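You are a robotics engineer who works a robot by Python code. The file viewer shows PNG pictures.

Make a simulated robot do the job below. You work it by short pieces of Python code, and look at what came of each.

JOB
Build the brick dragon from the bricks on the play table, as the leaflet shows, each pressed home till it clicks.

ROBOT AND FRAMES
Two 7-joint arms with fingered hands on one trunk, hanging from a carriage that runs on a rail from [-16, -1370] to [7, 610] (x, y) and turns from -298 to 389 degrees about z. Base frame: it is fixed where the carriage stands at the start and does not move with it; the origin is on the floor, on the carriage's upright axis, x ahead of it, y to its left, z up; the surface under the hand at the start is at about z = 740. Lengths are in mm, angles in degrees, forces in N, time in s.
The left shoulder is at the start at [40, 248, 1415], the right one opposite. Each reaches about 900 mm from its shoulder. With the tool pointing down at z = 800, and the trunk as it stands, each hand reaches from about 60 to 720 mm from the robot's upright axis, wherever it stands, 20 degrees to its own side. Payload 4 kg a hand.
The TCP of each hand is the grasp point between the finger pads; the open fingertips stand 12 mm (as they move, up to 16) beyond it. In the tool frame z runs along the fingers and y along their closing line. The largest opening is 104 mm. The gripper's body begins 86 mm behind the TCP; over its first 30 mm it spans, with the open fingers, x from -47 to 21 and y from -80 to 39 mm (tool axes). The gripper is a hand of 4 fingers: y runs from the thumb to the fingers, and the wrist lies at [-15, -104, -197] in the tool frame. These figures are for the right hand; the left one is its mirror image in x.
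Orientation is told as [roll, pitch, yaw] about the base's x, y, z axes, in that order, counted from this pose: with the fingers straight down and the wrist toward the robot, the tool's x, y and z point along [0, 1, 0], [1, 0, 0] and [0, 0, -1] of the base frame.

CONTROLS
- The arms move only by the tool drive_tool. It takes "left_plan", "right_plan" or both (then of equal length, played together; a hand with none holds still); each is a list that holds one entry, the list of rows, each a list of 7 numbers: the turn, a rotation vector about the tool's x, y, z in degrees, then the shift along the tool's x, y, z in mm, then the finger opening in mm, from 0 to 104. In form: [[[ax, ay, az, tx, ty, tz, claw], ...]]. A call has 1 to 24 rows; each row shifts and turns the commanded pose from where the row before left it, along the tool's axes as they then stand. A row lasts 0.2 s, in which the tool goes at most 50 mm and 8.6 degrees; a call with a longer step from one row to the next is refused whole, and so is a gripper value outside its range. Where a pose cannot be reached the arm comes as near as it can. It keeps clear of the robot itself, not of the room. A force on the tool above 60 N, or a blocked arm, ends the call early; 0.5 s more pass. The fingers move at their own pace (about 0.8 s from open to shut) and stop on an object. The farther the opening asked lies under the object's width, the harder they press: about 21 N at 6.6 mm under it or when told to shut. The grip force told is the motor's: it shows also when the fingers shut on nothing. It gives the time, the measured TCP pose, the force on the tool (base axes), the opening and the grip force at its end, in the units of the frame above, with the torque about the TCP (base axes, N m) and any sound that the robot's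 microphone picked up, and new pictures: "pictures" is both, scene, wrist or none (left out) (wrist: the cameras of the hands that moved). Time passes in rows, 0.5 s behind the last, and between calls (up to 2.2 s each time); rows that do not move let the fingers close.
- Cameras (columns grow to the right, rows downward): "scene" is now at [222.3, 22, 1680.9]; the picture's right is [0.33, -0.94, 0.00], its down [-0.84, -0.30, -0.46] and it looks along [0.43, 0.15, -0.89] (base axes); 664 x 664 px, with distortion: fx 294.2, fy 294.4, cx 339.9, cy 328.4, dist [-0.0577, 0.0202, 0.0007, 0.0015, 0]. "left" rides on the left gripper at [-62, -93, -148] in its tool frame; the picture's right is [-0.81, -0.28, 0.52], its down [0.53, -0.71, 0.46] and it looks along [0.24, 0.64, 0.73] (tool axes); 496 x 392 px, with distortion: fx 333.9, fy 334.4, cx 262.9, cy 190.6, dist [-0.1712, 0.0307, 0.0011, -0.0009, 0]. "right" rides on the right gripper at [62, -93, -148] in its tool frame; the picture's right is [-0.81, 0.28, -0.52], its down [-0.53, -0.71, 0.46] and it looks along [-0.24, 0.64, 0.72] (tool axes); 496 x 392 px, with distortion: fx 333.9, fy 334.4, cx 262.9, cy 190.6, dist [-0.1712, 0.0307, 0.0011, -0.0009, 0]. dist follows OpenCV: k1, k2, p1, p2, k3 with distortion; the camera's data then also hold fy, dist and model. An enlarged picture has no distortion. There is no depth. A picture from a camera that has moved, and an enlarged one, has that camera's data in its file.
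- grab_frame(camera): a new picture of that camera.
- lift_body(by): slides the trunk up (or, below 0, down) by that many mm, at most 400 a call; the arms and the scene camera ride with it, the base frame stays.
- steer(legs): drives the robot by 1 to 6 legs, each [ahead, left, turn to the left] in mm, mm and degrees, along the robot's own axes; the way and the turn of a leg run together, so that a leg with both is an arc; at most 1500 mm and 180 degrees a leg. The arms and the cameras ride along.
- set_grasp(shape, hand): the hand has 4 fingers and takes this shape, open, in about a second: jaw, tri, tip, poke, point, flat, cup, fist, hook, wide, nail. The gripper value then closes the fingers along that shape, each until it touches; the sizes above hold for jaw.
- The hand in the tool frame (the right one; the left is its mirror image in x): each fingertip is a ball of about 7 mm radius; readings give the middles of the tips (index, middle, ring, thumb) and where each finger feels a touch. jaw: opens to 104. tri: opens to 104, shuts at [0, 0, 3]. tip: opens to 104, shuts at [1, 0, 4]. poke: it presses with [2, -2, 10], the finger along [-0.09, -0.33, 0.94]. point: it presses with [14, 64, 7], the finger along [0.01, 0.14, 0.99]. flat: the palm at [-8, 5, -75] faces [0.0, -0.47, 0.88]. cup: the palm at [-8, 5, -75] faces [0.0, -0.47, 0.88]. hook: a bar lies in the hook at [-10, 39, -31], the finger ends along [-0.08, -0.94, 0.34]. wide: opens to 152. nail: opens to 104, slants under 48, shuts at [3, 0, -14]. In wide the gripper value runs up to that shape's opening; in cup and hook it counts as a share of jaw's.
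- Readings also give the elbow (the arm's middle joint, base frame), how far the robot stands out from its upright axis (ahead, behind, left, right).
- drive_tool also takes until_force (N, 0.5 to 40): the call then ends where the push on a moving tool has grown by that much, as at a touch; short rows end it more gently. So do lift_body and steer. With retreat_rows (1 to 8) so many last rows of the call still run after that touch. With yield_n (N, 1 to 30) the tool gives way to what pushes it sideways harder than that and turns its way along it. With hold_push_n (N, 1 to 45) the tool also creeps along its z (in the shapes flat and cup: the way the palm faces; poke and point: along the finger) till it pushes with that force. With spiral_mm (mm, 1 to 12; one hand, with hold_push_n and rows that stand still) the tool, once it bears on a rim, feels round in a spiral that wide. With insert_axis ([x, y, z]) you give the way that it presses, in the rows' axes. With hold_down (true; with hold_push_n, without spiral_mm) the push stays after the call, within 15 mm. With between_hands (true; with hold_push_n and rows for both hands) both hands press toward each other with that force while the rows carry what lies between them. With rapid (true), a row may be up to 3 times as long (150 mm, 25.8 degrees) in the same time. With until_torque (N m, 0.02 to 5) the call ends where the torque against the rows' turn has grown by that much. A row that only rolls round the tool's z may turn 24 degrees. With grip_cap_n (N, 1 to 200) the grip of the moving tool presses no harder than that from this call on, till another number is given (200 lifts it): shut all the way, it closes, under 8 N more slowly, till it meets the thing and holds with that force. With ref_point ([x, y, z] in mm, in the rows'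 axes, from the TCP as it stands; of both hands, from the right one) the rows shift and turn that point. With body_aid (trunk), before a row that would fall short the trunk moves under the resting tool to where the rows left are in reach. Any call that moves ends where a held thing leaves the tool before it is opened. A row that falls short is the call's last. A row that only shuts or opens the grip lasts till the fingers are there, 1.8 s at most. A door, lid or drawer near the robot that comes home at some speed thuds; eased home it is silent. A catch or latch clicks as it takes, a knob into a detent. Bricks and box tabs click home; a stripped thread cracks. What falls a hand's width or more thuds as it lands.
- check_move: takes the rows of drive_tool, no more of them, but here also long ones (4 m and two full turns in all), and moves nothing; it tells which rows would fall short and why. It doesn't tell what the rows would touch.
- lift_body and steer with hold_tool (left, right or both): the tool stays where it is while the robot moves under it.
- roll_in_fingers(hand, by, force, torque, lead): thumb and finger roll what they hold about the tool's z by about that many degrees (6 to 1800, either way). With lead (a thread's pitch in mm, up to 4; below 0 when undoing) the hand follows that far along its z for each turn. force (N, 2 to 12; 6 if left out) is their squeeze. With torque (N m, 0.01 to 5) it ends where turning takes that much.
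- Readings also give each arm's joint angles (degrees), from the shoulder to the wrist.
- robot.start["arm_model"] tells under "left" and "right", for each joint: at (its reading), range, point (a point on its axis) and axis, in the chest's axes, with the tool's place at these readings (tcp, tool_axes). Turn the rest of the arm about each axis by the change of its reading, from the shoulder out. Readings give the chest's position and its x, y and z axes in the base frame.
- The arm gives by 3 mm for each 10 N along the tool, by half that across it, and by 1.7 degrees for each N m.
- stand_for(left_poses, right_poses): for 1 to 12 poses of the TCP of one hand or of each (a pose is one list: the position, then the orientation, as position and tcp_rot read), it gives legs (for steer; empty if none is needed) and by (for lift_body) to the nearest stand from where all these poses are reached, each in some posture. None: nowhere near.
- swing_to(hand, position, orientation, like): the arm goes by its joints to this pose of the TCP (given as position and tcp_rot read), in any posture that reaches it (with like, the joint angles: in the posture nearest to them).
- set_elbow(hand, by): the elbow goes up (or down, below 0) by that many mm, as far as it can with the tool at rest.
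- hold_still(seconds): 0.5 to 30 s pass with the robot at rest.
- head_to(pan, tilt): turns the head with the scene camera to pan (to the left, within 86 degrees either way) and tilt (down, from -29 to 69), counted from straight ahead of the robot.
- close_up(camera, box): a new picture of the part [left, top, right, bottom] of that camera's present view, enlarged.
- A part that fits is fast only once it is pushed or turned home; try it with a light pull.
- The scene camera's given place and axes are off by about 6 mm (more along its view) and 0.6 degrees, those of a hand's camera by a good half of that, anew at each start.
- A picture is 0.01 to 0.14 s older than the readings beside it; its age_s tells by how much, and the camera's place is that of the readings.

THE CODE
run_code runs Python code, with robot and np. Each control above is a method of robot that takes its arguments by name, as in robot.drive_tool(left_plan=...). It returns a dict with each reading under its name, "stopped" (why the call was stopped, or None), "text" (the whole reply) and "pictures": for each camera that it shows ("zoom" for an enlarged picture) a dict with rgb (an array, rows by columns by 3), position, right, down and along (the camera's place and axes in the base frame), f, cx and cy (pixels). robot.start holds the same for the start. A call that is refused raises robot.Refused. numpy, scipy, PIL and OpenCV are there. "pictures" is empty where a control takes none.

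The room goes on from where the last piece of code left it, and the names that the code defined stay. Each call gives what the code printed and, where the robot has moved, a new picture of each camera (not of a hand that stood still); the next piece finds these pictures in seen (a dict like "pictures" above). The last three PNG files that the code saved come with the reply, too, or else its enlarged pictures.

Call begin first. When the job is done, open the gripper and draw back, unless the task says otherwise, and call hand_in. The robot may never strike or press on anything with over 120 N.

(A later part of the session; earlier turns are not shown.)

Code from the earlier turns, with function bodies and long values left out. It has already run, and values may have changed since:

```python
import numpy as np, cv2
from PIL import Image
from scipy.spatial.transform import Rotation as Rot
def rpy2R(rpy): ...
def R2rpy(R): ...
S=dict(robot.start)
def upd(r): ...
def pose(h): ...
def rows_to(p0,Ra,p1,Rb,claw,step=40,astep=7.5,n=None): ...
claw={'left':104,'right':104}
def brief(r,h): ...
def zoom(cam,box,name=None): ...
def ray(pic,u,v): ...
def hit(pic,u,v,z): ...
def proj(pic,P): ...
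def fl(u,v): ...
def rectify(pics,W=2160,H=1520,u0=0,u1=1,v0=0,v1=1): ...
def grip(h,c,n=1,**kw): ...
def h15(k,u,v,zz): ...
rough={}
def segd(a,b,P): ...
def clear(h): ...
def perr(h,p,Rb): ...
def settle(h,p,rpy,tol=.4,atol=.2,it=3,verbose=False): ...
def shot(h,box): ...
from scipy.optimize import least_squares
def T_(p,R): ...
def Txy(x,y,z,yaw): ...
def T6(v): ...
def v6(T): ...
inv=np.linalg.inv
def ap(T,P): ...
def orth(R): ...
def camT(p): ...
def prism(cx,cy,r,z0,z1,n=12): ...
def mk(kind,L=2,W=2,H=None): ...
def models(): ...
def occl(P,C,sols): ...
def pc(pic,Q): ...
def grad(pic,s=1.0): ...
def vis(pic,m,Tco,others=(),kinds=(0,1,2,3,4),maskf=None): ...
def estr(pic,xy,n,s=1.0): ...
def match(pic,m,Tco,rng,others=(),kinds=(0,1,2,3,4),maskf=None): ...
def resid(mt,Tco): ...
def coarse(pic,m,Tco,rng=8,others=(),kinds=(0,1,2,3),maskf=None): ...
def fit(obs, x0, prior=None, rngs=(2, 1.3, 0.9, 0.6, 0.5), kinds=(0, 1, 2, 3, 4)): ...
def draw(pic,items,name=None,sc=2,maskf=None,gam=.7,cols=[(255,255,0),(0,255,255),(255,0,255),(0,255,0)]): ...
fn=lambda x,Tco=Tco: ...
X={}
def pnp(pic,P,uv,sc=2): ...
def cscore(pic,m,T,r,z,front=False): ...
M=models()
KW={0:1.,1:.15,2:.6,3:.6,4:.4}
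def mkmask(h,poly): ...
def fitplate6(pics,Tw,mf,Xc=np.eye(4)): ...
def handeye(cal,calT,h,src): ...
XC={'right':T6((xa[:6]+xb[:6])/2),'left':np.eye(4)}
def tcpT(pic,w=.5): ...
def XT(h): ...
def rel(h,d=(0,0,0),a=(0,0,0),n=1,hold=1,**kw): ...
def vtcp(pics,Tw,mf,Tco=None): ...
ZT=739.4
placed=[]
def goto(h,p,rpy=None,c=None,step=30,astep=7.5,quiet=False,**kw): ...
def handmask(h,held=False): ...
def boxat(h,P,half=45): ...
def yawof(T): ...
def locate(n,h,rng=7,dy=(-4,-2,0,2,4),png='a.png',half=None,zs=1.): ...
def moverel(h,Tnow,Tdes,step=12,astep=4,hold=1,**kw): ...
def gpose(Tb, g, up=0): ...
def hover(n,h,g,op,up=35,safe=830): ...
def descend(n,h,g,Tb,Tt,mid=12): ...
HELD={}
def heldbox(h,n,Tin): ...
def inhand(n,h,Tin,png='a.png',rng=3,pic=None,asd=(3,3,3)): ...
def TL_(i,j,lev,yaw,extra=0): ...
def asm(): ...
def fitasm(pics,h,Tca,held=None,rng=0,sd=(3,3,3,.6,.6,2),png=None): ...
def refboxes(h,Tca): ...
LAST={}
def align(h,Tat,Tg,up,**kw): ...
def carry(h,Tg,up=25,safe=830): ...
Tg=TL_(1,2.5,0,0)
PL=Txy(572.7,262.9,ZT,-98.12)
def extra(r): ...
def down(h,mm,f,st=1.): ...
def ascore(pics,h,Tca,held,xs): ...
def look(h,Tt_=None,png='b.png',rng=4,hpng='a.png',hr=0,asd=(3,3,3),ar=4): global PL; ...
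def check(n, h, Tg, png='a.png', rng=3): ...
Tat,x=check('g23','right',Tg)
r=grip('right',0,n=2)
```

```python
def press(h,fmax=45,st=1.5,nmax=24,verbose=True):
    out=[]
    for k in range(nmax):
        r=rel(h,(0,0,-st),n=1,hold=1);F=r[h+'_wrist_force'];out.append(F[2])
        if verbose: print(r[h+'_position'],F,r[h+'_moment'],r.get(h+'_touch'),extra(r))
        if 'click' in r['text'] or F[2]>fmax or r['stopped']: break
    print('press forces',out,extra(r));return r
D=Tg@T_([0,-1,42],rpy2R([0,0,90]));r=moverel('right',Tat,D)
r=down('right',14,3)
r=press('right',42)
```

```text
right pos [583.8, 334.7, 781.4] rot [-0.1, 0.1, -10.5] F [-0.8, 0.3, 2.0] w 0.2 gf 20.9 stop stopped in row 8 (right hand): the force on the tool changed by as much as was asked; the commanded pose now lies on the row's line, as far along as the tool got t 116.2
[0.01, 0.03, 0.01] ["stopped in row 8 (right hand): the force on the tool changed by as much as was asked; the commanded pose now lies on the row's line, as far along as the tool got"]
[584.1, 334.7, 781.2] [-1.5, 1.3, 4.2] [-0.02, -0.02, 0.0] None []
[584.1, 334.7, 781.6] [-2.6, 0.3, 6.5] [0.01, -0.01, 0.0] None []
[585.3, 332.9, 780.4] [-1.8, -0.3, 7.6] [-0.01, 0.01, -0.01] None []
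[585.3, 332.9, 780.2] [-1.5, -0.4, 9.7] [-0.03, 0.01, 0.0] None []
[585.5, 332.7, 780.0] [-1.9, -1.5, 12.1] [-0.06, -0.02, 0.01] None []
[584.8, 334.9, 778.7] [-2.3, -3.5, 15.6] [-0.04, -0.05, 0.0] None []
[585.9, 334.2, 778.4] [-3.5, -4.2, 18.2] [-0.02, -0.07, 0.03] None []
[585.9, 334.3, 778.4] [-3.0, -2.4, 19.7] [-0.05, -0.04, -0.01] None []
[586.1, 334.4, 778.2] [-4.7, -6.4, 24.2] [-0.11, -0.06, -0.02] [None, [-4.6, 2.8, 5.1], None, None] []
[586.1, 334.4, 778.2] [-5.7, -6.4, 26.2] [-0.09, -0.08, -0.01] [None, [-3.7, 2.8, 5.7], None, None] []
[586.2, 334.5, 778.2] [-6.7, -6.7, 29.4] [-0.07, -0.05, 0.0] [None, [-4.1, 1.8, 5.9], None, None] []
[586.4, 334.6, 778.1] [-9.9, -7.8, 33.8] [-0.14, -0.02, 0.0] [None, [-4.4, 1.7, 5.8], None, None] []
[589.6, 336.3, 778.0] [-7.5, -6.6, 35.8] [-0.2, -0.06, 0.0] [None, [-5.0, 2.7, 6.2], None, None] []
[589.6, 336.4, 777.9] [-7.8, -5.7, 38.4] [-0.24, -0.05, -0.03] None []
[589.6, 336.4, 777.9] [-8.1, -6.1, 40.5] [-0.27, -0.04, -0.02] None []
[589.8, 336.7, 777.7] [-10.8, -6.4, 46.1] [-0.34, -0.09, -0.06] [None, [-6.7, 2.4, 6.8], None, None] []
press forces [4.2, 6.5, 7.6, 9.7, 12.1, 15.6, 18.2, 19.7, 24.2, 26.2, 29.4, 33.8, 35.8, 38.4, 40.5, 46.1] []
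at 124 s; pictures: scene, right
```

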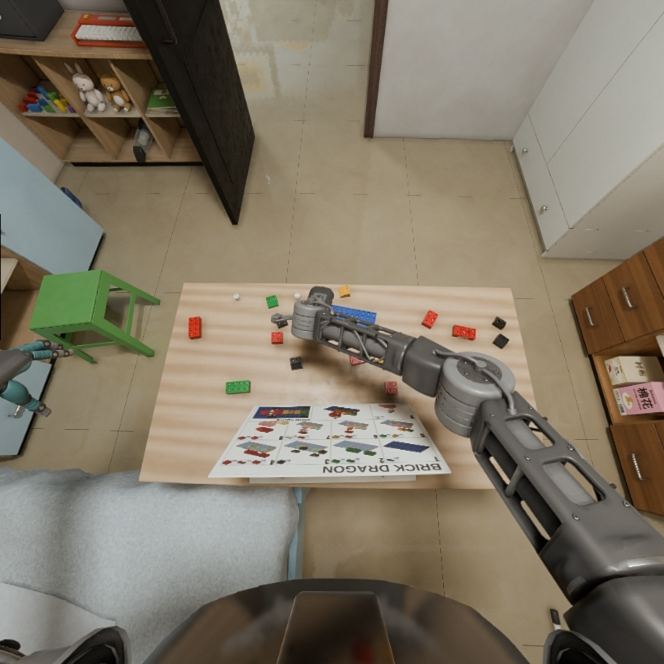

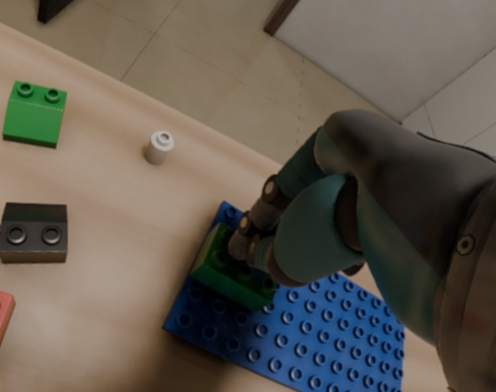

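```python
r=rel('right',(0,0,24),n=6);print(r['text'])
r=rel('right',(0,0,12),n=2);r=grip('right',46)
Tat,x=check('g23','right',Tg,rng=6)
```

```text
clock: 126.1
left_position: [333.2, 836.1, 1002.1]
left_tcp_rot: [0.0, -0.1, 0.0]
left_wrist_force: [0.3, -0.4, 0.9]
left_moment: [0.0, -0.04, -0.01]
left_gripper_width: 103.8
left_gripper_force: 0.1
left_shape: jaw
left_fingertips: [[-6.1, 58.6, 1.9], [11.1, 59.2, 4.1], [27.8, 60.1, 1.0], [0.3, -58.8, 2.6]]
left_joint angles: [-48.9, 43.0, 53.2, 119.8, 68.7, -62.7, -11.0]
left_elbow: [-109.1, 765.2, 1158.4]
right_position: [584.1, 334.2, 781.1]
right_tcp_rot: [-0.1, 0.0, -10.5]
right_wrist_force: [0.6, -0.3, 0.1]
right_moment: [0.0, 0.01, -0.01]
right_gripper_width: 0.2
right_gripper_force: 21.2
right_shape: tri
right_fingertips: [[9.5, 0.1, 2.6], [-12.6, 1.5, 2.1], [-25.0, -3.5, -66.4], [-0.8, 4.0, -0.2]]
right_joint angles: [52.5, -1.7, -90.5, 53.2, 18.0, -62.6, 88.6]
right_elbow: [299.8, 72.3, 1120.3]
right joints allow a turn about the tool's z of: [30.0, -50.0]
trunk travel left (down, up): [-438.0, 325.0]
robot x, y, heading: [-0.3, 276.8, 0.0]
stands out: [625.0, 185.0, 619.0, 306.0]
chest position: [4.4, 276.9, 1315.5]
chest axes: [[1.0, 0.0, 0.0], [0.0, 1.0, 0.0], [0.0, 0.0, 1.0]]
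head pan, tilt: [0.0, 68.7]
plate [572.8  263.25 738.83] [  -0.08   -0.04 -100.8 ] inl 0.7 1897 [0.05, 0.04, 0.09]
g23 vs seat [-0.1   0.1   1.96 -1.13 -0.   -0.  ] {'n': 352, 'nv': 401, 'inl': 0.69, 'med': 0.14, 'sd': [0.08, 0.14, 0.26, 0.39, 0.26, 0.18]}
at 128 s; pictures: scene, right, a.png
```

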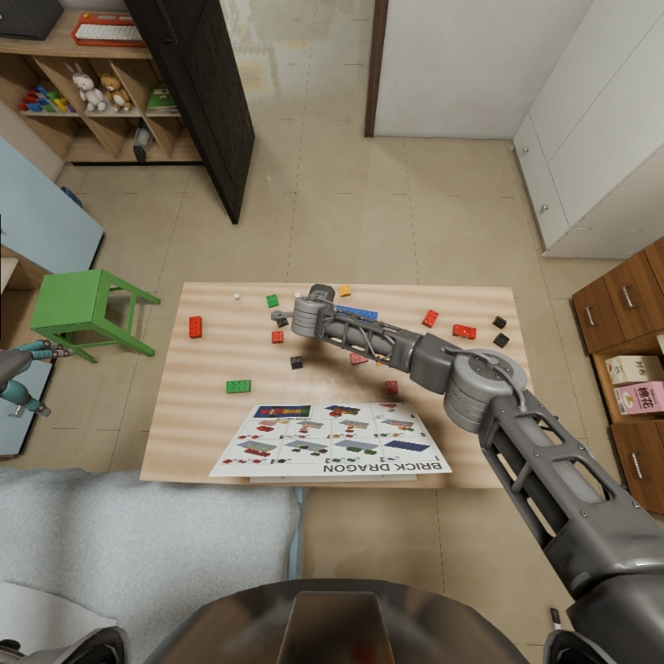

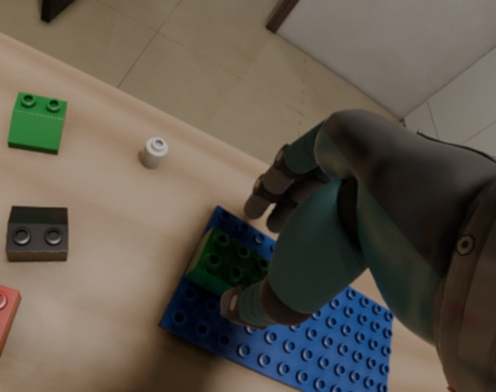

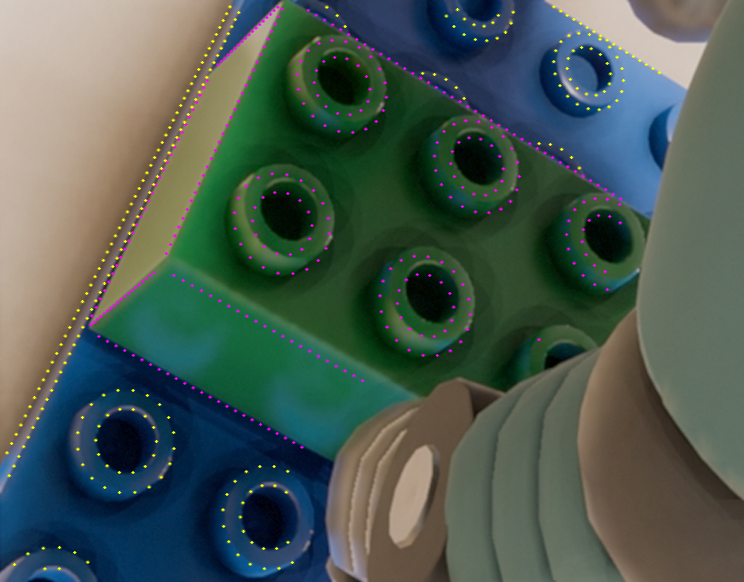

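```python
def check(n,h,Tg,png='a.png',rng=3,xy=.6):
    Tat=look(h,png=None,rng=rng);Tca=LAST['Tca'];W=T_(*pose(h))@XT(h)@Tca@Tg
    pic=shot(h,boxat(h,ap(W,np.array([[0,0,10.]]))[0],55 if M[n]['L']<4 else 70));mf=handmask(h)
    oth=[(M[k],Tca@T) for k,T in placed if k!=n];T0=Tca@Tg;res=[]
    for x0 in ([0,0,0,0,0,0],[0,0,2,0,0,0],[0,0,1.5,4,0,0],[0,0,1.5,-4,0,0],[0,0,1.5,0,3,0],[0,0,1.5,0,-3,0]):
        x,info=fit([(pic,M[n],lambda x:T0@T6(x),lambda x:oth,mf)],x0,prior=lambda x:.4*x/np.array([xy,xy,5,8,8,1]),rngs=(1.2,1,.7,.5,.4,.4));res.append((info['inl']-info['med'],x,info))
    _,x,info=max(res,key=lambda a:a[0]);print(n,'vs seat',x,info)
    if png: draw(pic,[(M[n],T0@T6(x))]+oth+[(M['plate'],Tca)],png,maskf=mf,sc=1.5,cols=[(255,0,255)]+[(0,255,255)]*len(oth)+[(255,255,0)])
    LAST['chk']=x
    return Tat,x
Tat,x=check('g23','right',Tg,rng=2)
r=goto('right',[560,300,850],[0,0,-8]);r=goto('right',[480,0,880],[0,0,0])
r=upd(robot.set_grasp(shape='tri',hand='left'))
r=upd(robot.drive_tool(left_plan=[[[0,0,0,0,0,0,46]]]));claw['left']=46
r=goto('left',[480,700,930],[0,0,0])
r=upd(robot.set_elbow(hand='left',by=1180-S['left_elbow'][2]));print(clear('left'),r['left_joint angles'])
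```

```text
plate [572.79 263.23 738.84] [  -0.1    -0.07 -100.82] inl 0.7 1884 [0.05, 0.04, 0.09]
g23 vs seat [-0.01 -0.02  1.31 -5.26  0.25  0.02] {'n': 396, 'nv': 408, 'inl': 0.84, 'med': 0.063, 'sd': [0.12, 0.26, 0.42, 0.27, 0.24, 0.16]}
right at [560.2, 299.8, 850.1] [0.0, 0.3, -7.9] {'upper': 212, 'fore': 211, 'hand': 263, 'cam': 268, 'elbow': [312.0, -9.0, 1136.0]}
right at [479.1, 0.4, 879.0] [0.2, -0.3, -0.2] {'upper': 335, 'fore': 237, 'hand': 222, 'cam': 201, 'elbow': [167.0, -260.0, 1230.0]}
left at [484.0, 701.1, 931.5] [0.0, 0.0, 0.0] {'upper': 294, 'fore': 276, 'hand': 302, 'cam': 267, 'elbow': [34.0, 796.0, 1137.0]}
{'upper': 312, 'fore': 293, 'hand': 302, 'cam': 266, 'elbow': [45.0, 821.0, 1176.0]} [-12.3, 65.8, -3.7, 112.3, 44.8, -50.6, 28.6]
at 139 s; pictures: scene, right, left, a.png
```

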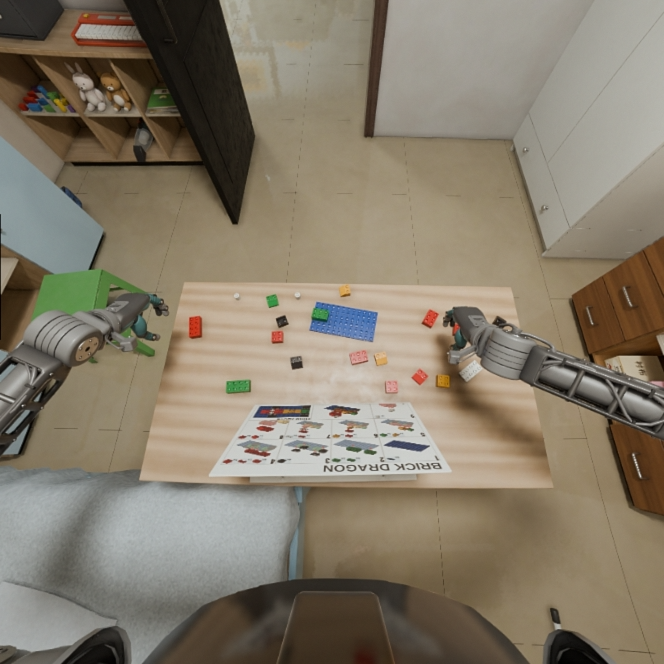

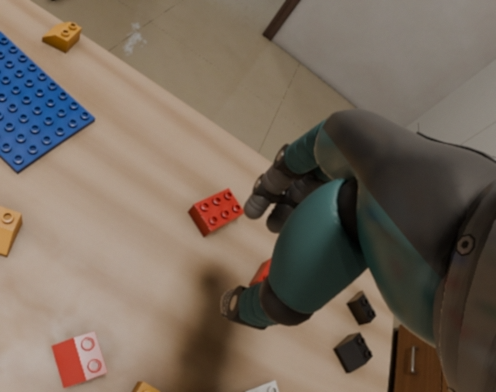

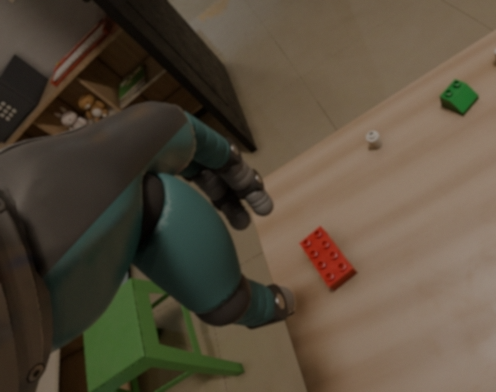

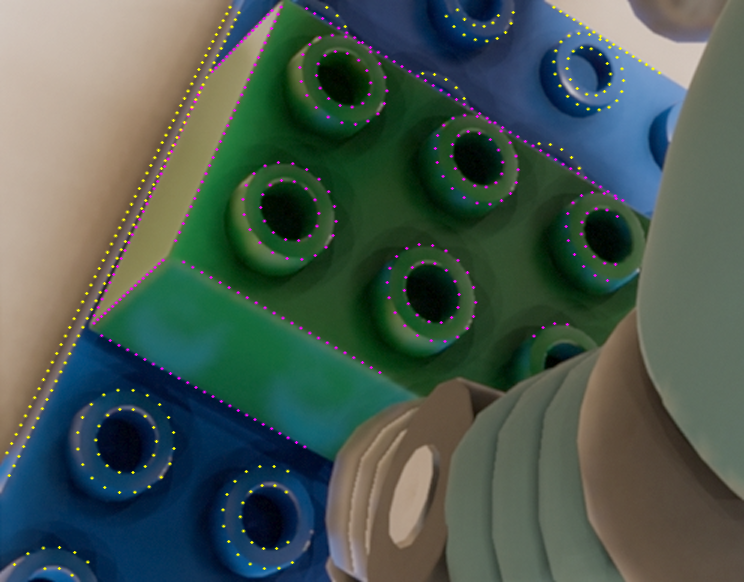

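```python
r=goto('left',[520,500,880],[0,0,0])
r=upd(robot.set_elbow(hand='left',by=1200-S['left_elbow'][2]));print(clear('left'),r['left_joint angles'])
calL=[]
for p,a in [([530,340,840],[0,0,-8]),([560,300,820],[0,0,-8]),([530,320,810],[0,0,-35]),([560,330,820],[0,0,-70]),([570,350,820],[0,0,-100]),([520,290,830],[0,0,20]),([540,320,830],[-12,0,-8]),([520,320,825],[0,15,-8]),([540,300,825],[10,-12,-8]),([550,310,805],[0,0,-8])]:
    r=goto('left',p,a,step=25,astep=6)
    calL.append([shot('left',boxat('left',ap(PL,np.array([[u,0,0.]]))[0],85)) for u in(55,-10)])
mL=handmask('left')
Image.fromarray(calL[-1][0]['rgb']).save('a.png')
```

```text
left at [517.3, 499.2, 877.4] [0.0, -0.1, 0.0] {'upper': 189, 'fore': 144, 'hand': 242, 'cam': 237, 'elbow': [117.0, 702.0, 1050.0]}
{'upper': 290, 'fore': 233, 'hand': 241, 'cam': 237, 'elbow': [212.0, 776.0, 1196.0]} [55.5, 56.1, -88.4, 109.3, 24.2, -56.0, 75.0]
left at [528.4, 338.9, 838.4] [0.1, 0.5, -8.0] {'upper': 228, 'fore': 208, 'hand': 230, 'cam': 220, 'elbow': [282.0, 668.0, 1144.0]}
left at [561.3, 300.8, 820.6] [-0.3, -0.1, -8.0] {'upper': 210, 'fore': 208, 'hand': 251, 'cam': 237, 'elbow': [299.0, 620.0, 1136.0]}
left at [531.3, 320.2, 810.9] [0.2, -0.3, -35.0] {'upper': 238, 'fore': 221, 'hand': 222, 'cam': 196, 'elbow': [290.0, 664.0, 1160.0]}
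left at [557.7, 330.0, 820.0] [-0.4, 0.4, -69.9] {'upper': 264, 'fore': 275, 'hand': 250, 'cam': 246, 'elbow': [322.0, 645.0, 1201.0]}
left at [570.3, 350.9, 820.1] [0.4, -0.3, -100.2] {'upper': 237, 'fore': 252, 'hand': 263, 'cam': 294, 'elbow': [326.0, 604.0, 1171.0]}
left at [520.3, 288.9, 828.5] [0.4, 0.2, 20.0] {'upper': 189, 'fore': 189, 'hand': 218, 'cam': 230, 'elbow': [297.0, 585.0, 1122.0]}
left at [541.4, 318.7, 834.3] [-12.2, -0.5, -7.7] {'upper': 237, 'fore': 215, 'hand': 239, 'cam': 235, 'elbow': [281.0, 677.0, 1153.0]}
left at [519.6, 319.9, 824.5] [-0.1, 15.4, -8.6] {'upper': 238, 'fore': 239, 'hand': 216, 'cam': 249, 'elbow': [314.0, 630.0, 1167.0]}
left at [539.6, 301.2, 822.2] [10.5, -12.0, -7.8] {'upper': 215, 'fore': 194, 'hand': 194, 'cam': 175, 'elbow': [307.0, 607.0, 1145.0]}
left at [549.0, 309.7, 806.6] [-0.2, -0.1, -8.2] {'upper': 230, 'fore': 223, 'hand': 233, 'cam': 219, 'elbow': [311.0, 626.0, 1158.0]}
at 164 s; pictures: scene, left, a.png
```

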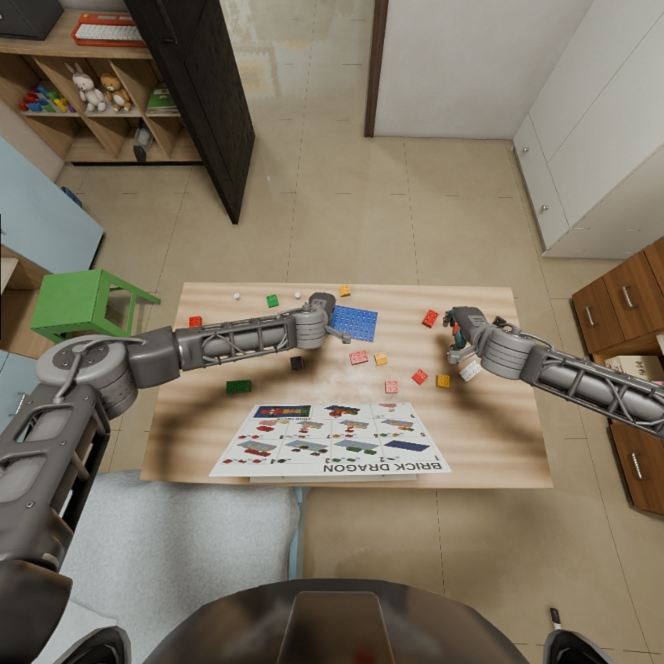

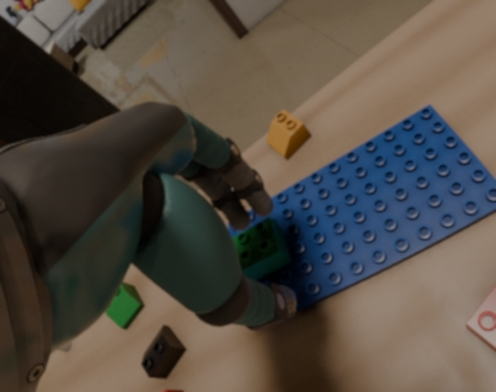

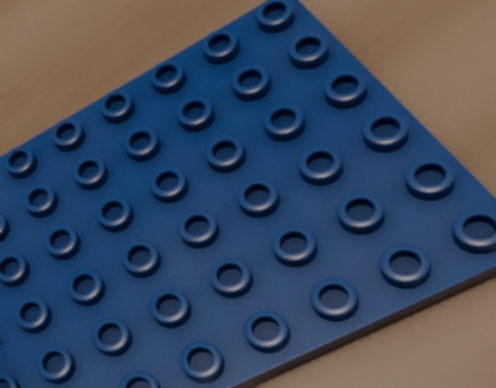

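```python
calLT=[]
for c in calL:
    T,info=fitplate6(c,PL,mL,XC['left']);calLT.append(T);W=camT(c[0])@T
    print(W[:3,3],Rot.from_matrix(W[:3,:3]).as_euler('xyz',degrees=True),info['inl'],info['med'],info['n'])
def handeye(cal,calT,h,src,zfix=ZT):
    X0=X[h]
    def A(c): return T_(*c[0]['tcp'])@X0 if src=='tcp' else camT(c[0])
    def f(x,full=False):
        out=[];Tw=Txy(x[6],x[7],x[8],x[9])
        for c,T in zip(cal,calT):
            Ttrue=Tw@inv(T)@inv(X0@T6(x[:6])); Tread=A(c)@inv(X0)
            out.append(np.r_[Tread[:3,3]-Ttrue[:3,3],np.degrees(Rot.from_matrix(Tread[:3,:3]@Ttrue[:3,:3].T).as_rotvec())])
        out=np.array(out)
        return out if full else np.r_[(out*[1,1,1,4,4,5]).ravel(),x[:3]/3*.7,x[3:6]/.35*.7,(x[8]-zfix)*.7]
    s=least_squares(f,np.r_[np.zeros(6),PL[0,3],PL[1,3],ZT,yawof(PL)]);print(src,s.x,'sd',f(s.x,True).std(0))
    return s.x
xaL=handeye(calL,calLT,'left','tcp');xbL=handeye(calL,calLT,'left','cam')
XC['left']=T6((xaL[:6]+xbL[:6])/2)
tz=shot('left',[170,170,330,330]);im=draw(tz,[],None)
for t in S['left_fingertips']:
    Q=ap(inv(XT('left')),np.array([t]));q=pc(tz,Q)[0]*2+.5;cv2.circle(im,(int(q[0]),int(q[1])),int(7*2*tz['f']/Q[0,2]),(0,255,0),1)
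Image.fromarray(im).save('a.png')
g=robot.grab_frame(camera='left')['pictures']['left']['rgb'].copy();mm=handmask('left').im
cv2.drawContours(g,cv2.findContours(mm,cv2.RETR_LIST,cv2.CHAIN_APPROX_NONE)[0],-1,(255,255,0),1);Image.fromarray(g).save('b.png')
```

```text
[572.45 264.34 739.21] [  -0.16    0.12 -101.26] 0.61 0.179 2875
[572.45 262.74 738.47] [  -0.27    0.12 -101.18] 0.74 0.147 2391
[573.36 262.68 739.86] [   0.61    0.18 -101.07] 0.7 0.14 2293
[571.73 259.58 740.55] [   0.41   -0.04 -101.11] 0.75 0.145 2248
[570.99 259.05 739.01] [   0.26   -0.41 -101.24] 0.74 0.101 1802
[572.65 264.28 738.67] [  -0.34    0.23 -101.19] 0.73 0.158 3091
[572.61 262.06 739.13] [   0.11    0.39 -101.25] 0.66 0.16 2766
[572.29 263.15 738.96] [  -0.25    0.13 -101.16] 0.75 0.141 2549
[572.74 263.17 740.07] [   0.21    0.27 -101.19] 0.73 0.142 2419
[572.02 262.96 738.81] [  -0.15    0.21 -101.14] 0.72 0.151 2281
tcp [   0.91    2.23    0.44   -0.06    0.11   -0.27  571.09  262.98  739.09 -101.06] sd [0.48 0.47 0.56 0.13 0.25 0.09]
cam [   0.16    1.3    -2.02    0.05    0.23   -0.11  570.16  262.39  739.73 -101.23] sd [0.42 0.68 0.57 0.12 0.24 0.07]
at 164 s; pictures: a.png, b.png
```

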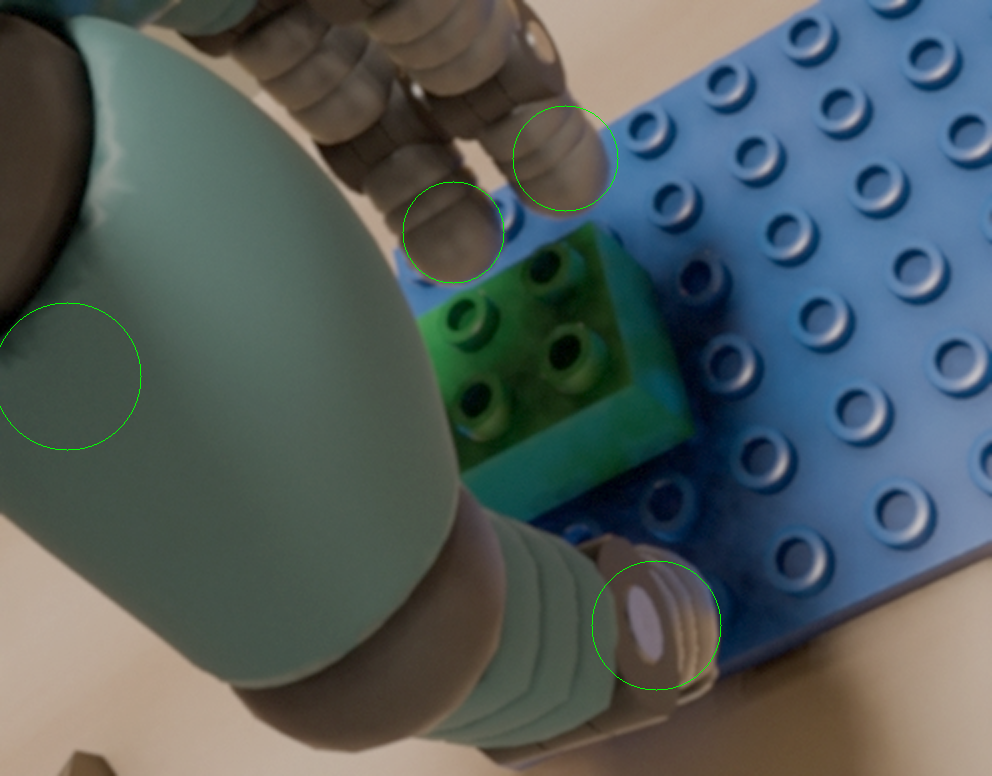

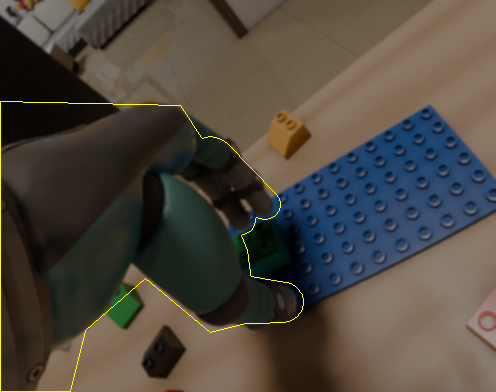

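```python
def press(h,fmax=45,st=1.8,nmax=30,verbose=True,gain=.3,stopclick=True):
    out=[];lat=np.zeros(2);clk=False
    for k in range(nmax):
        r=rel(h,(lat[0],lat[1],-st),n=1,hold=1);F=np.array(r[h+'_wrist_force']);out.append(float(F[2]))
        lat=np.clip(gain*np.sign(F[:2])*np.maximum(np.abs(F[:2])-.7,0),-1.2,1.2)
        if verbose: print(r[h+'_position'],F,r[h+'_moment'],r.get(h+'_touch'),extra(r))
        if 'click' in r['text']: clk=True
        if (clk and stopclick) or F[2]>fmax or r['stopped']: break
    print('press forces',out,'F',F,extra(r));LAST['pressed']=st*len(out);return clk
Tat,x=check('g23','left',Tg,rng=3,png=None)
r=upd(robot.set_grasp(shape='poke',hand='left'));print(r['left_fingertips'],r['left_gripper_width']);claw['left']=0
r=grip('left',0);print(r['left_fingertips'],r['left_gripper_width'])
```

```text
plate [569.97 262.31 739.61] [  -0.19   -0.01 -101.12] inl 0.74 2566 [0.02, 0.06, 0.09]
g23 vs seat [-0.36  0.05  0.58 -5.47 -0.58  0.24] {'n': 259, 'nv': 279, 'inl': 0.79, 'med': 0.082, 'sd': [0.21, 0.37, 0.63, 0.35, 0.33, 0.22]}
[[-1.3, 5.4, 5.6], [9.3, -3.3, -41.1], [25.2, -6.5, -49.7], [-9.8, 0.1, -38.1]] 0.0
[[-2.2, 1.0, 2.7], [8.8, -3.3, -45.3], [25.3, -7.1, -55.2], [-6.0, -2.7, -40.1]] 0.0
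at 166 s; pictures: scene, left, 328_zoom.png, 329_zoom.png, 330_zoom.png
```

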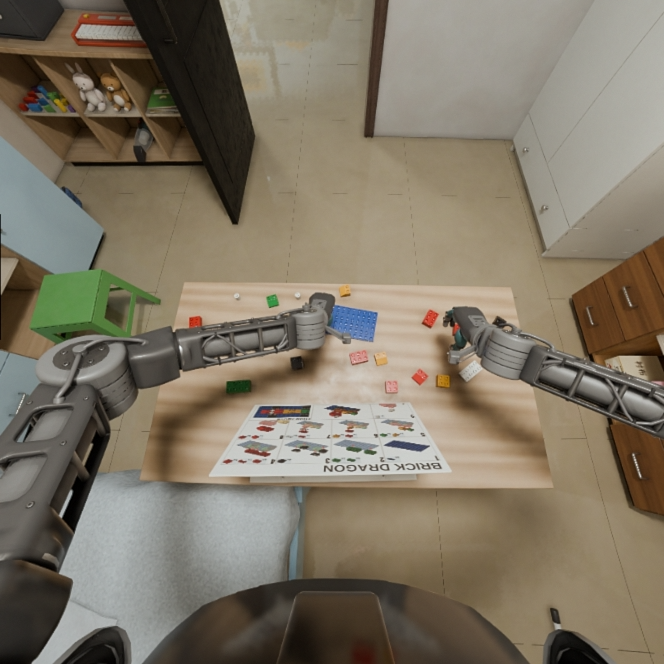

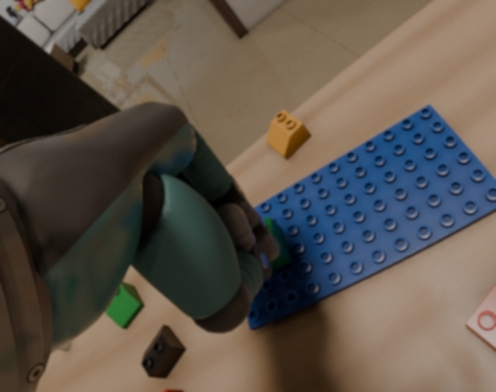

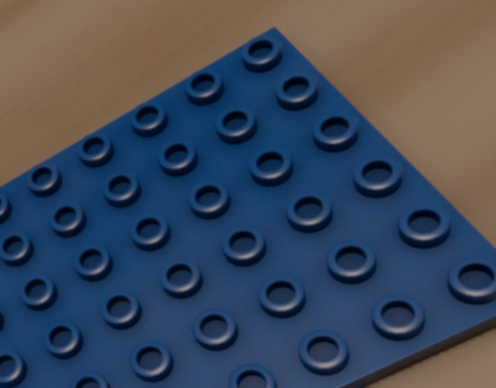

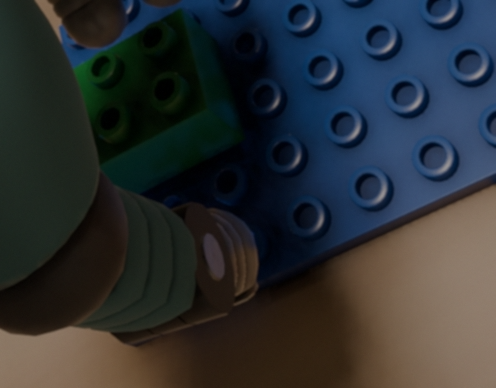

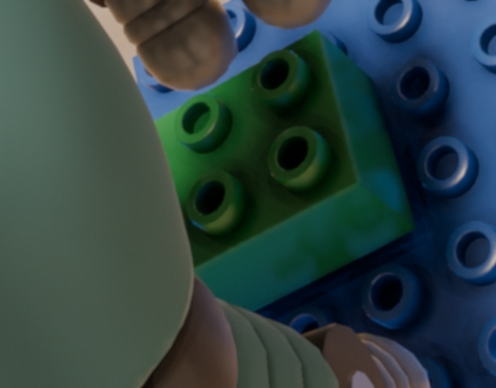

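```python
def tiny(): Image.new('RGB',(8,8)).save('t.png')
r=upd(robot.hold_still(seconds=.5));tip=np.array(S['left_fingertips'][0]);print(tip)
D=Tg@T_([0,-6.5,42],rpy2R([0,0,90]))@T_([-tip[0],-tip[1],0],np.eye(3));r=moverel('left',Tat,D)
r=down('left',14,3)
clk=press('left',40)
```

```text
[-2.2  1.   2.7]
left pos [578.0, 337.1, 782.3] rot [-0.1, 0.1, -11.1] F [-0.4, 0.6, 1.1] w 0.0 gf 0.1 stop stopped in row 10 (left hand): the force on the tool changed by as much as was asked; the commanded pose now lies on the row's line, as far along as the tool got t 170.6
[-0.05, 0.02, 0.01] ["stopped in row 10 (left hand): the force on the tool changed by as much as was asked; the commanded pose now lies on the row's line, as far along as the tool got"]
[578.9, 334.8, 781.6] [ 0.4 -0.4  2.2] [0.01, -0.01, 0.01] [[-4.2, 2.2, 10.1], None, None, None] []
[579.2, 334.7, 781.4] [-1.4  0.2  8. ] [-0.02, -0.03, -0.02] [[-3.9, 2.5, 10.5], None, None, None] []
[577.9, 334.8, 779.3] [ 0.9 -0.4  5.8] [0.0, -0.03, 0.03] [[-1.8, 1.2, 8.4], None, None, None] []
[581.0, 335.1, 778.5] [0.4 0.5 8.3] [0.01, -0.01, -0.01] [[-1.6, 1.7, 8.1], None, None, None] []
[580.5, 334.7, 777.6] [ 1.6 -1.   9.9] [-0.05, -0.01, -0.02] [[-1.6, -1.6, 8.5], None, None, None] []
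[583.3, 334.8, 776.3] [ 2.5 -1.  10. ] [-0.03, 0.0, -0.04] [[-2.1, -2.5, 7.0], None, None, None] ['heard: click']
press forces [2.2, 8.0, 5.8, 8.3, 9.9, 10.0] F [ 2.5 -1.  10. ] ['heard: click']
at 176 s; pictures: scene, left
```

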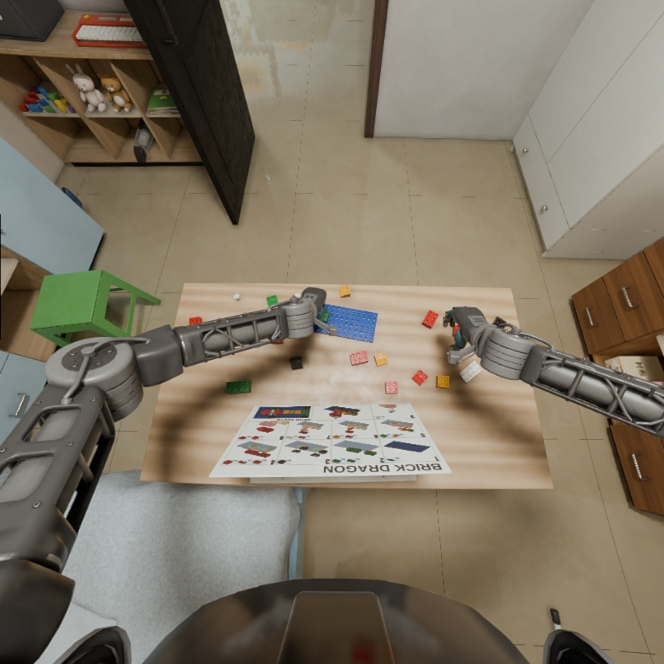

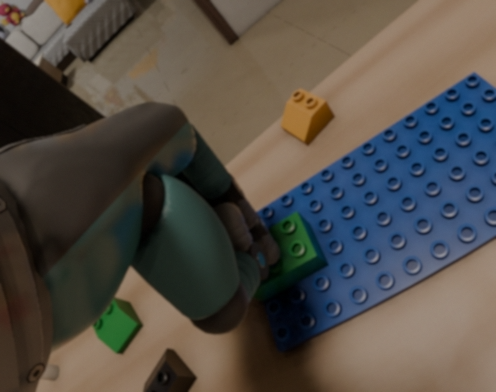

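```python
def press(h,fmax=45,st=1.8,nmax=30,verbose=False,gain=.3,more=0,back=True):
    out=[];lat=np.zeros(2);clk=0;tot=np.zeros(3);since=0
    for k in range(nmax):
        d=np.array([lat[0],lat[1],-st]);r=rel(h,d,n=1,hold=1);tot+=d;F=np.array(r[h+'_wrist_force']);out.append(float(F[2]))
        lat=np.clip(gain*np.sign(F[:2])*np.maximum(np.abs(F[:2])-.7,0),-1.2,1.2)
        if verbose: print(r[h+'_position'],F,r[h+'_moment'],r.get(h+'_touch'),extra(r))
        if extra(r): out.append(extra(r))
        if clk: since+=1
        if 'click' in r['text']: clk+=1
        if (clk and since>=more) or F[2]>fmax or r['stopped']: break
    print('press',out,'F',F,'moved',tot,r.get(h+'_touch'));LAST['tot']=tot
    if back: r=rel(h,-tot,n=max(2,int(-tot[2]/4)),hold=0);print(extra(r),end='')
    return clk
r=rel('left',(-3,0,11),n=3,hold=0);r=rel('left',(0,0,22),n=2)
r=upd(robot.set_grasp(shape='tri',hand='left'));r=grip('left',46)
Tat,x=check('g23','left',Tg,rng=4,png='b.png');placed.append(('g23',Tg))
rough['g24'][0]+=2;rough['g24'][1]-=4
g=(0,0,18.8,0)
hover('g24','left',g,80)
Tb,Tt,info=locate('g24','left')
```

```text
plate [565.29 263.17 740.74] [ -0.55  -0.48 -99.96] inl 0.72 2317 [0.02, 0.04, 0.09]
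g23 vs seat [-0.54  0.7  -1.11  1.16  0.17  0.23] {'n': 434, 'nv': 446, 'inl': 0.86, 'med': 0.079, 'sd': [0.11, 0.22, 0.35, 0.27, 0.24, 0.15]}
left at [374.4, 560.0, 794.9] [-0.4, 0.3, -85.8] {'upper': 301, 'fore': 236, 'hand': 87, 'cam': 160, 'elbow': [118.0, 812.0, 1177.0]}
g24 at [373.54 552.99 738.25 -85.55] {'n': 527, 'nv': 639, 'inl': 0.64, 'med': 0.131, 'sd': [0.08, 0.12, 0.25, 0.09]}
at 187 s; pictures: scene, left, b.png, a.png
```

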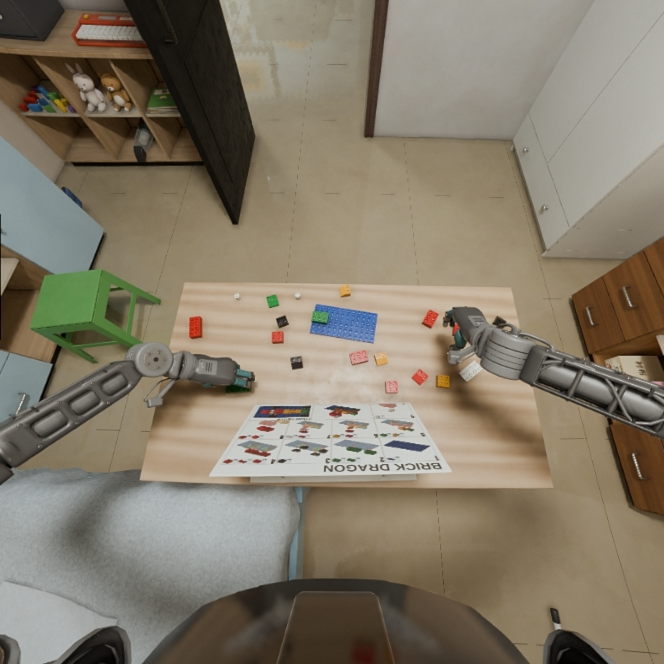

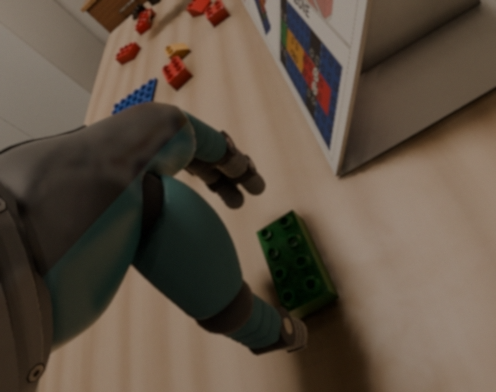

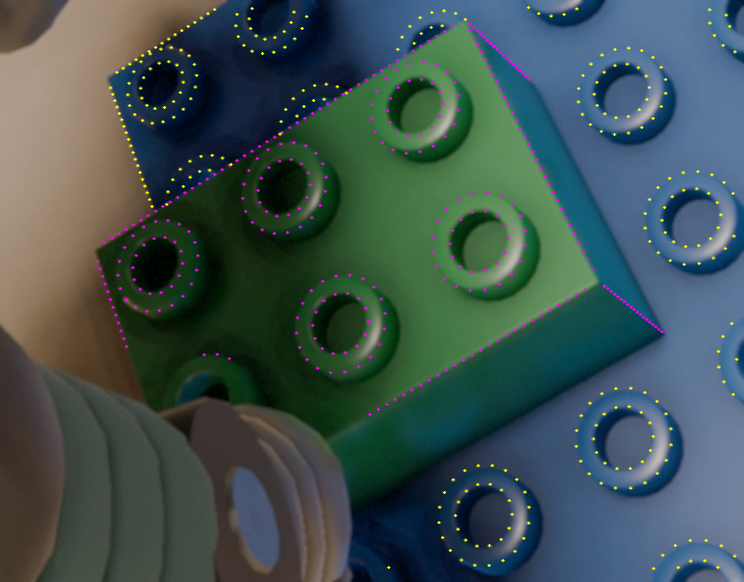

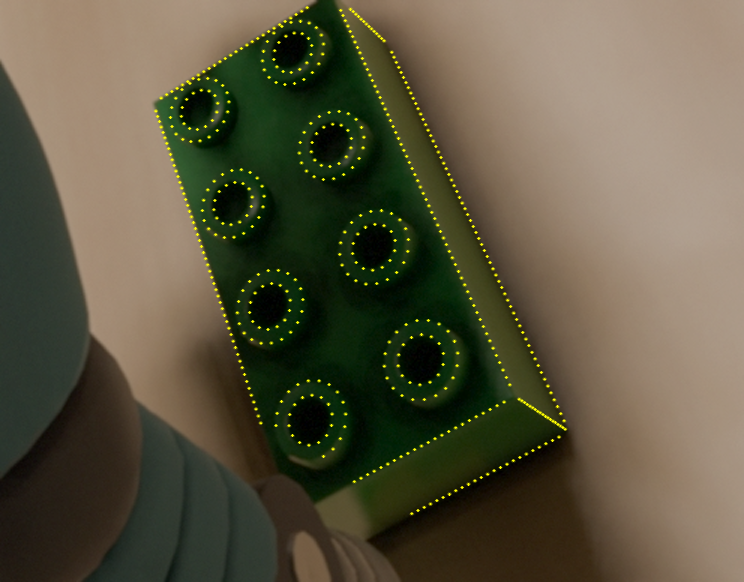

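```python
def fitasm(pics,h,Tca,held=None,rng=0,png=None):
    mf=handmask(h);A=asm();ex=[held] if held else []
    def mkobs(T0):
        obs=[]
        for p in pics:
            for k,(m,T) in enumerate(A):
                obs.append((p,m,(lambda x,T=T:T0@T6(x)@T),(lambda x,k=k:[(m2,T0@T6(x)@T2) for j,(m2,T2) in enumerate(A) if j!=k and j>0]+ex),mf))
        return obs
    x,info=fit(mkobs(Tca),np.zeros(6),prior=lambda x:.4*x/np.array([3,3,.3,.03,.03,2]),rngs=(1.5,1.1,.8,.6),kinds=(0,2,3,4))
    x,info=fit(mkobs(Tca),x,prior=lambda x:.4*x/np.array([3,3,1,.12,.12,2]),rngs=(.6,.5,.4),kinds=(0,2,3,4))
    Tca=Tca@T6(x)
    if png: draw(pics[0],[(m,Tca@T) for m,T in A]+ex,png,maskf=mf,sc=1.5,cols=[(255,255,0)]+[(0,255,255)]*(len(A)-1)+[(255,0,255)])
    return Tca,info
def descend(n,h,g,Tb,Tt,mid=12,op=None):
    r=moverel(h,Tt,gpose(Tb,g,mid+12))
    Tb,Tt,info=locate(n,h,rng=3,dy=(0,),png=None)
    if op: claw[h]=op
    D=gpose(Tb,g,mid+3);r=moverel(h,Tt,D,hold=1)
    r=moverel(h,D,gpose(Tb,g,0),step=3,until_force=4);brief(r,h);print(clear(h),r.get(h+'_touch'))
    return r
def take(n,h,g,c,asd=(3,3,3)):
    r=grip(h,c,n=2);print('w',r[h+'_gripper_width'],'gf',r[h+'_gripper_force'],r.get(h+'_touch'))
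    r=rel(h,(0,0,30),n=3);print('w',r[h+'_gripper_width'],'gf',r[h+'_gripper_force'],extra(r))
    return inhand(n,h,inv(gpose(np.eye(4),g)),asd=asd)
r=descend('g24','left',g,Tb,Tt,op=76)
if not r['stopped']:
    Tin=take('g24','left',g,53)
    for k in range(3): r=upd(robot.hold_still(seconds=.5));inhand('g24','left',Tin,png=None,rng=0)
```

```text
g24 at [372.96 553.12 737.65 -85.57] {'n': 547, 'nv': 603, 'inl': 0.63, 'med': 0.186, 'sd': [0.1, 0.15, 0.28, 0.1]}
left pos [372.8, 553.6, 759.1] rot [0.1, -0.4, -85.2] F [-0.1, 0.2, -0.1] w 77.4 gf 0.0 stop None t 190.3
{'upper': 287, 'fore': 216, 'hand': 68, 'cam': 143, 'elbow': [120.0, 795.0, 1156.0]} None
w 57.9 gf 19.7 [[-8.2, 32.1, 3.6], [8.5, 31.9, 4.2], None, [0.5, -32.0, 3.7]]
w 57.0 gf 14.9 []
in hand [-0.47 -1.15 18.45] [-1.95  0.68  0.17] {'n': 403, 'nv': 461, 'inl': 0.74, 'med': 0.09, 'sd': [0.33, 0.15, 0.45, 0.23, 0.31, 0.12]}
in hand [-0.14 -1.09 18.66] [-1.33  0.89  0.54] {'n': 399, 'nv': 458, 'inl': 0.74, 'med': 0.093, 'sd': [0.36, 0.17, 0.46, 0.23, 0.31, 0.13]}
in hand [-0.06 -1.24 18.56] [-1.31  1.    0.63] {'n': 400, 'nv': 457, 'inl': 0.71, 'med': 0.093, 'sd': [0.36, 0.17, 0.46, 0.22, 0.31, 0.13]}
in hand [-0.04 -1.09 18.68] [-1.44  0.88  0.65] {'n': 403, 'nv': 457, 'inl': 0.73, 'med': 0.1, 'sd': [0.36, 0.17, 0.47, 0.23, 0.31, 0.13]}
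at 194 s; pictures: scene, left, a.png
```

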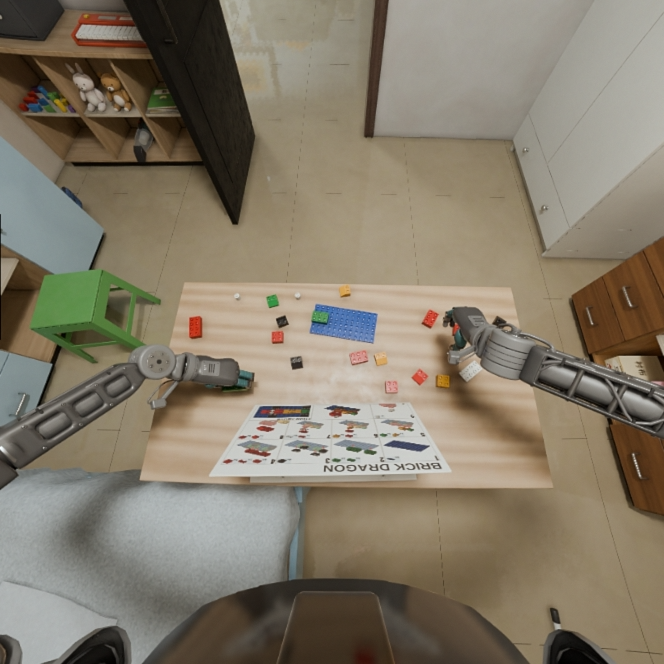

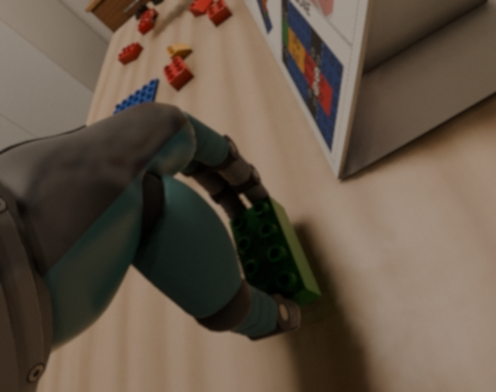

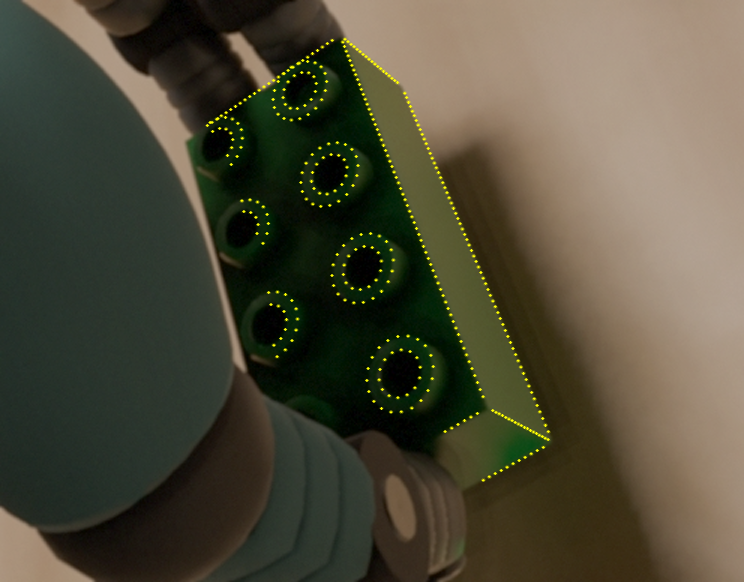

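```python
def approach(h,Tg,ups=(10,6),asd=(3,3,3),hr=2,rng=4):
    Tat=look(h,Tg,hr=hr,png=None,hpng=None,asd=asd,rng=rng)
    for k,up in enumerate(ups):
        assert LAST['ok']
        r=align(h,Tat,Tg,up,hold=2);last=k==len(ups)-1
        Tat=look(h,Tg,png='b.png' if last else None,hpng='a.png' if last else None,rng=2.4,ar=1.5,asd=asd)
    return Tat
Tg=TL_(6.5,2.5,0,0)
goto('left',[430,540,830],quiet=True)
carry('left',Tg,up=30)
Tat=approach('left',Tg)
```

```text
left at [560.4, 244.3, 796.4] [1.7, -0.7, -100.5] {'upper': 184, 'fore': 188, 'hand': 245, 'cam': 268, 'elbow': [304.0, 508.0, 1122.0]}
in hand [-0.34 -1.28 18.55] [-2.28  0.64  0.37] {'n': 395, 'nv': 456, 'inl': 0.7, 'med': 0.091, 'sd': [0.36, 0.16, 0.46, 0.23, 0.31, 0.14]}
plate [564.83 261.39 739.59] [  -0.09   -0.22 -100.  ] inl 0.79 1823 [0.05, 0.03, 0.12]
   brick vs target [ 1.45 -1.82 30.74 -0.52  0.14 -0.11]
in hand [-0.39 -1.21 18.64] [-2.61  0.59  0.33] {'n': 383, 'nv': 458, 'inl': 0.67, 'med': 0.083, 'sd': [0.35, 0.16, 0.46, 0.22, 0.3, 0.13]}
plate [566.43 262.38 739.4 ] [  -0.04   -0.19 -100.  ] inl 0.84 1591 [0.05, 0.03, 0.11]
   brick vs target [ 1.09 -0.23  8.92 -0.3  -0.36 -0.17]
in hand [-0.29 -1.09 18.77] [-2.46  0.59  0.31] {'n': 373, 'nv': 457, 'inl': 0.67, 'med': 0.083, 'sd': [0.36, 0.17, 0.47, 0.23, 0.3, 0.14]}
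plate [566.7  261.38 739.98] [ -0.04  -0.19 -99.98] inl 0.83 1518 [0.05, 0.03, 0.11]
   brick vs target [ 1.07  0.83  6.11 -0.25  0.06 -0.21]
at 202 s; pictures: scene, left, a.png, b.png
```

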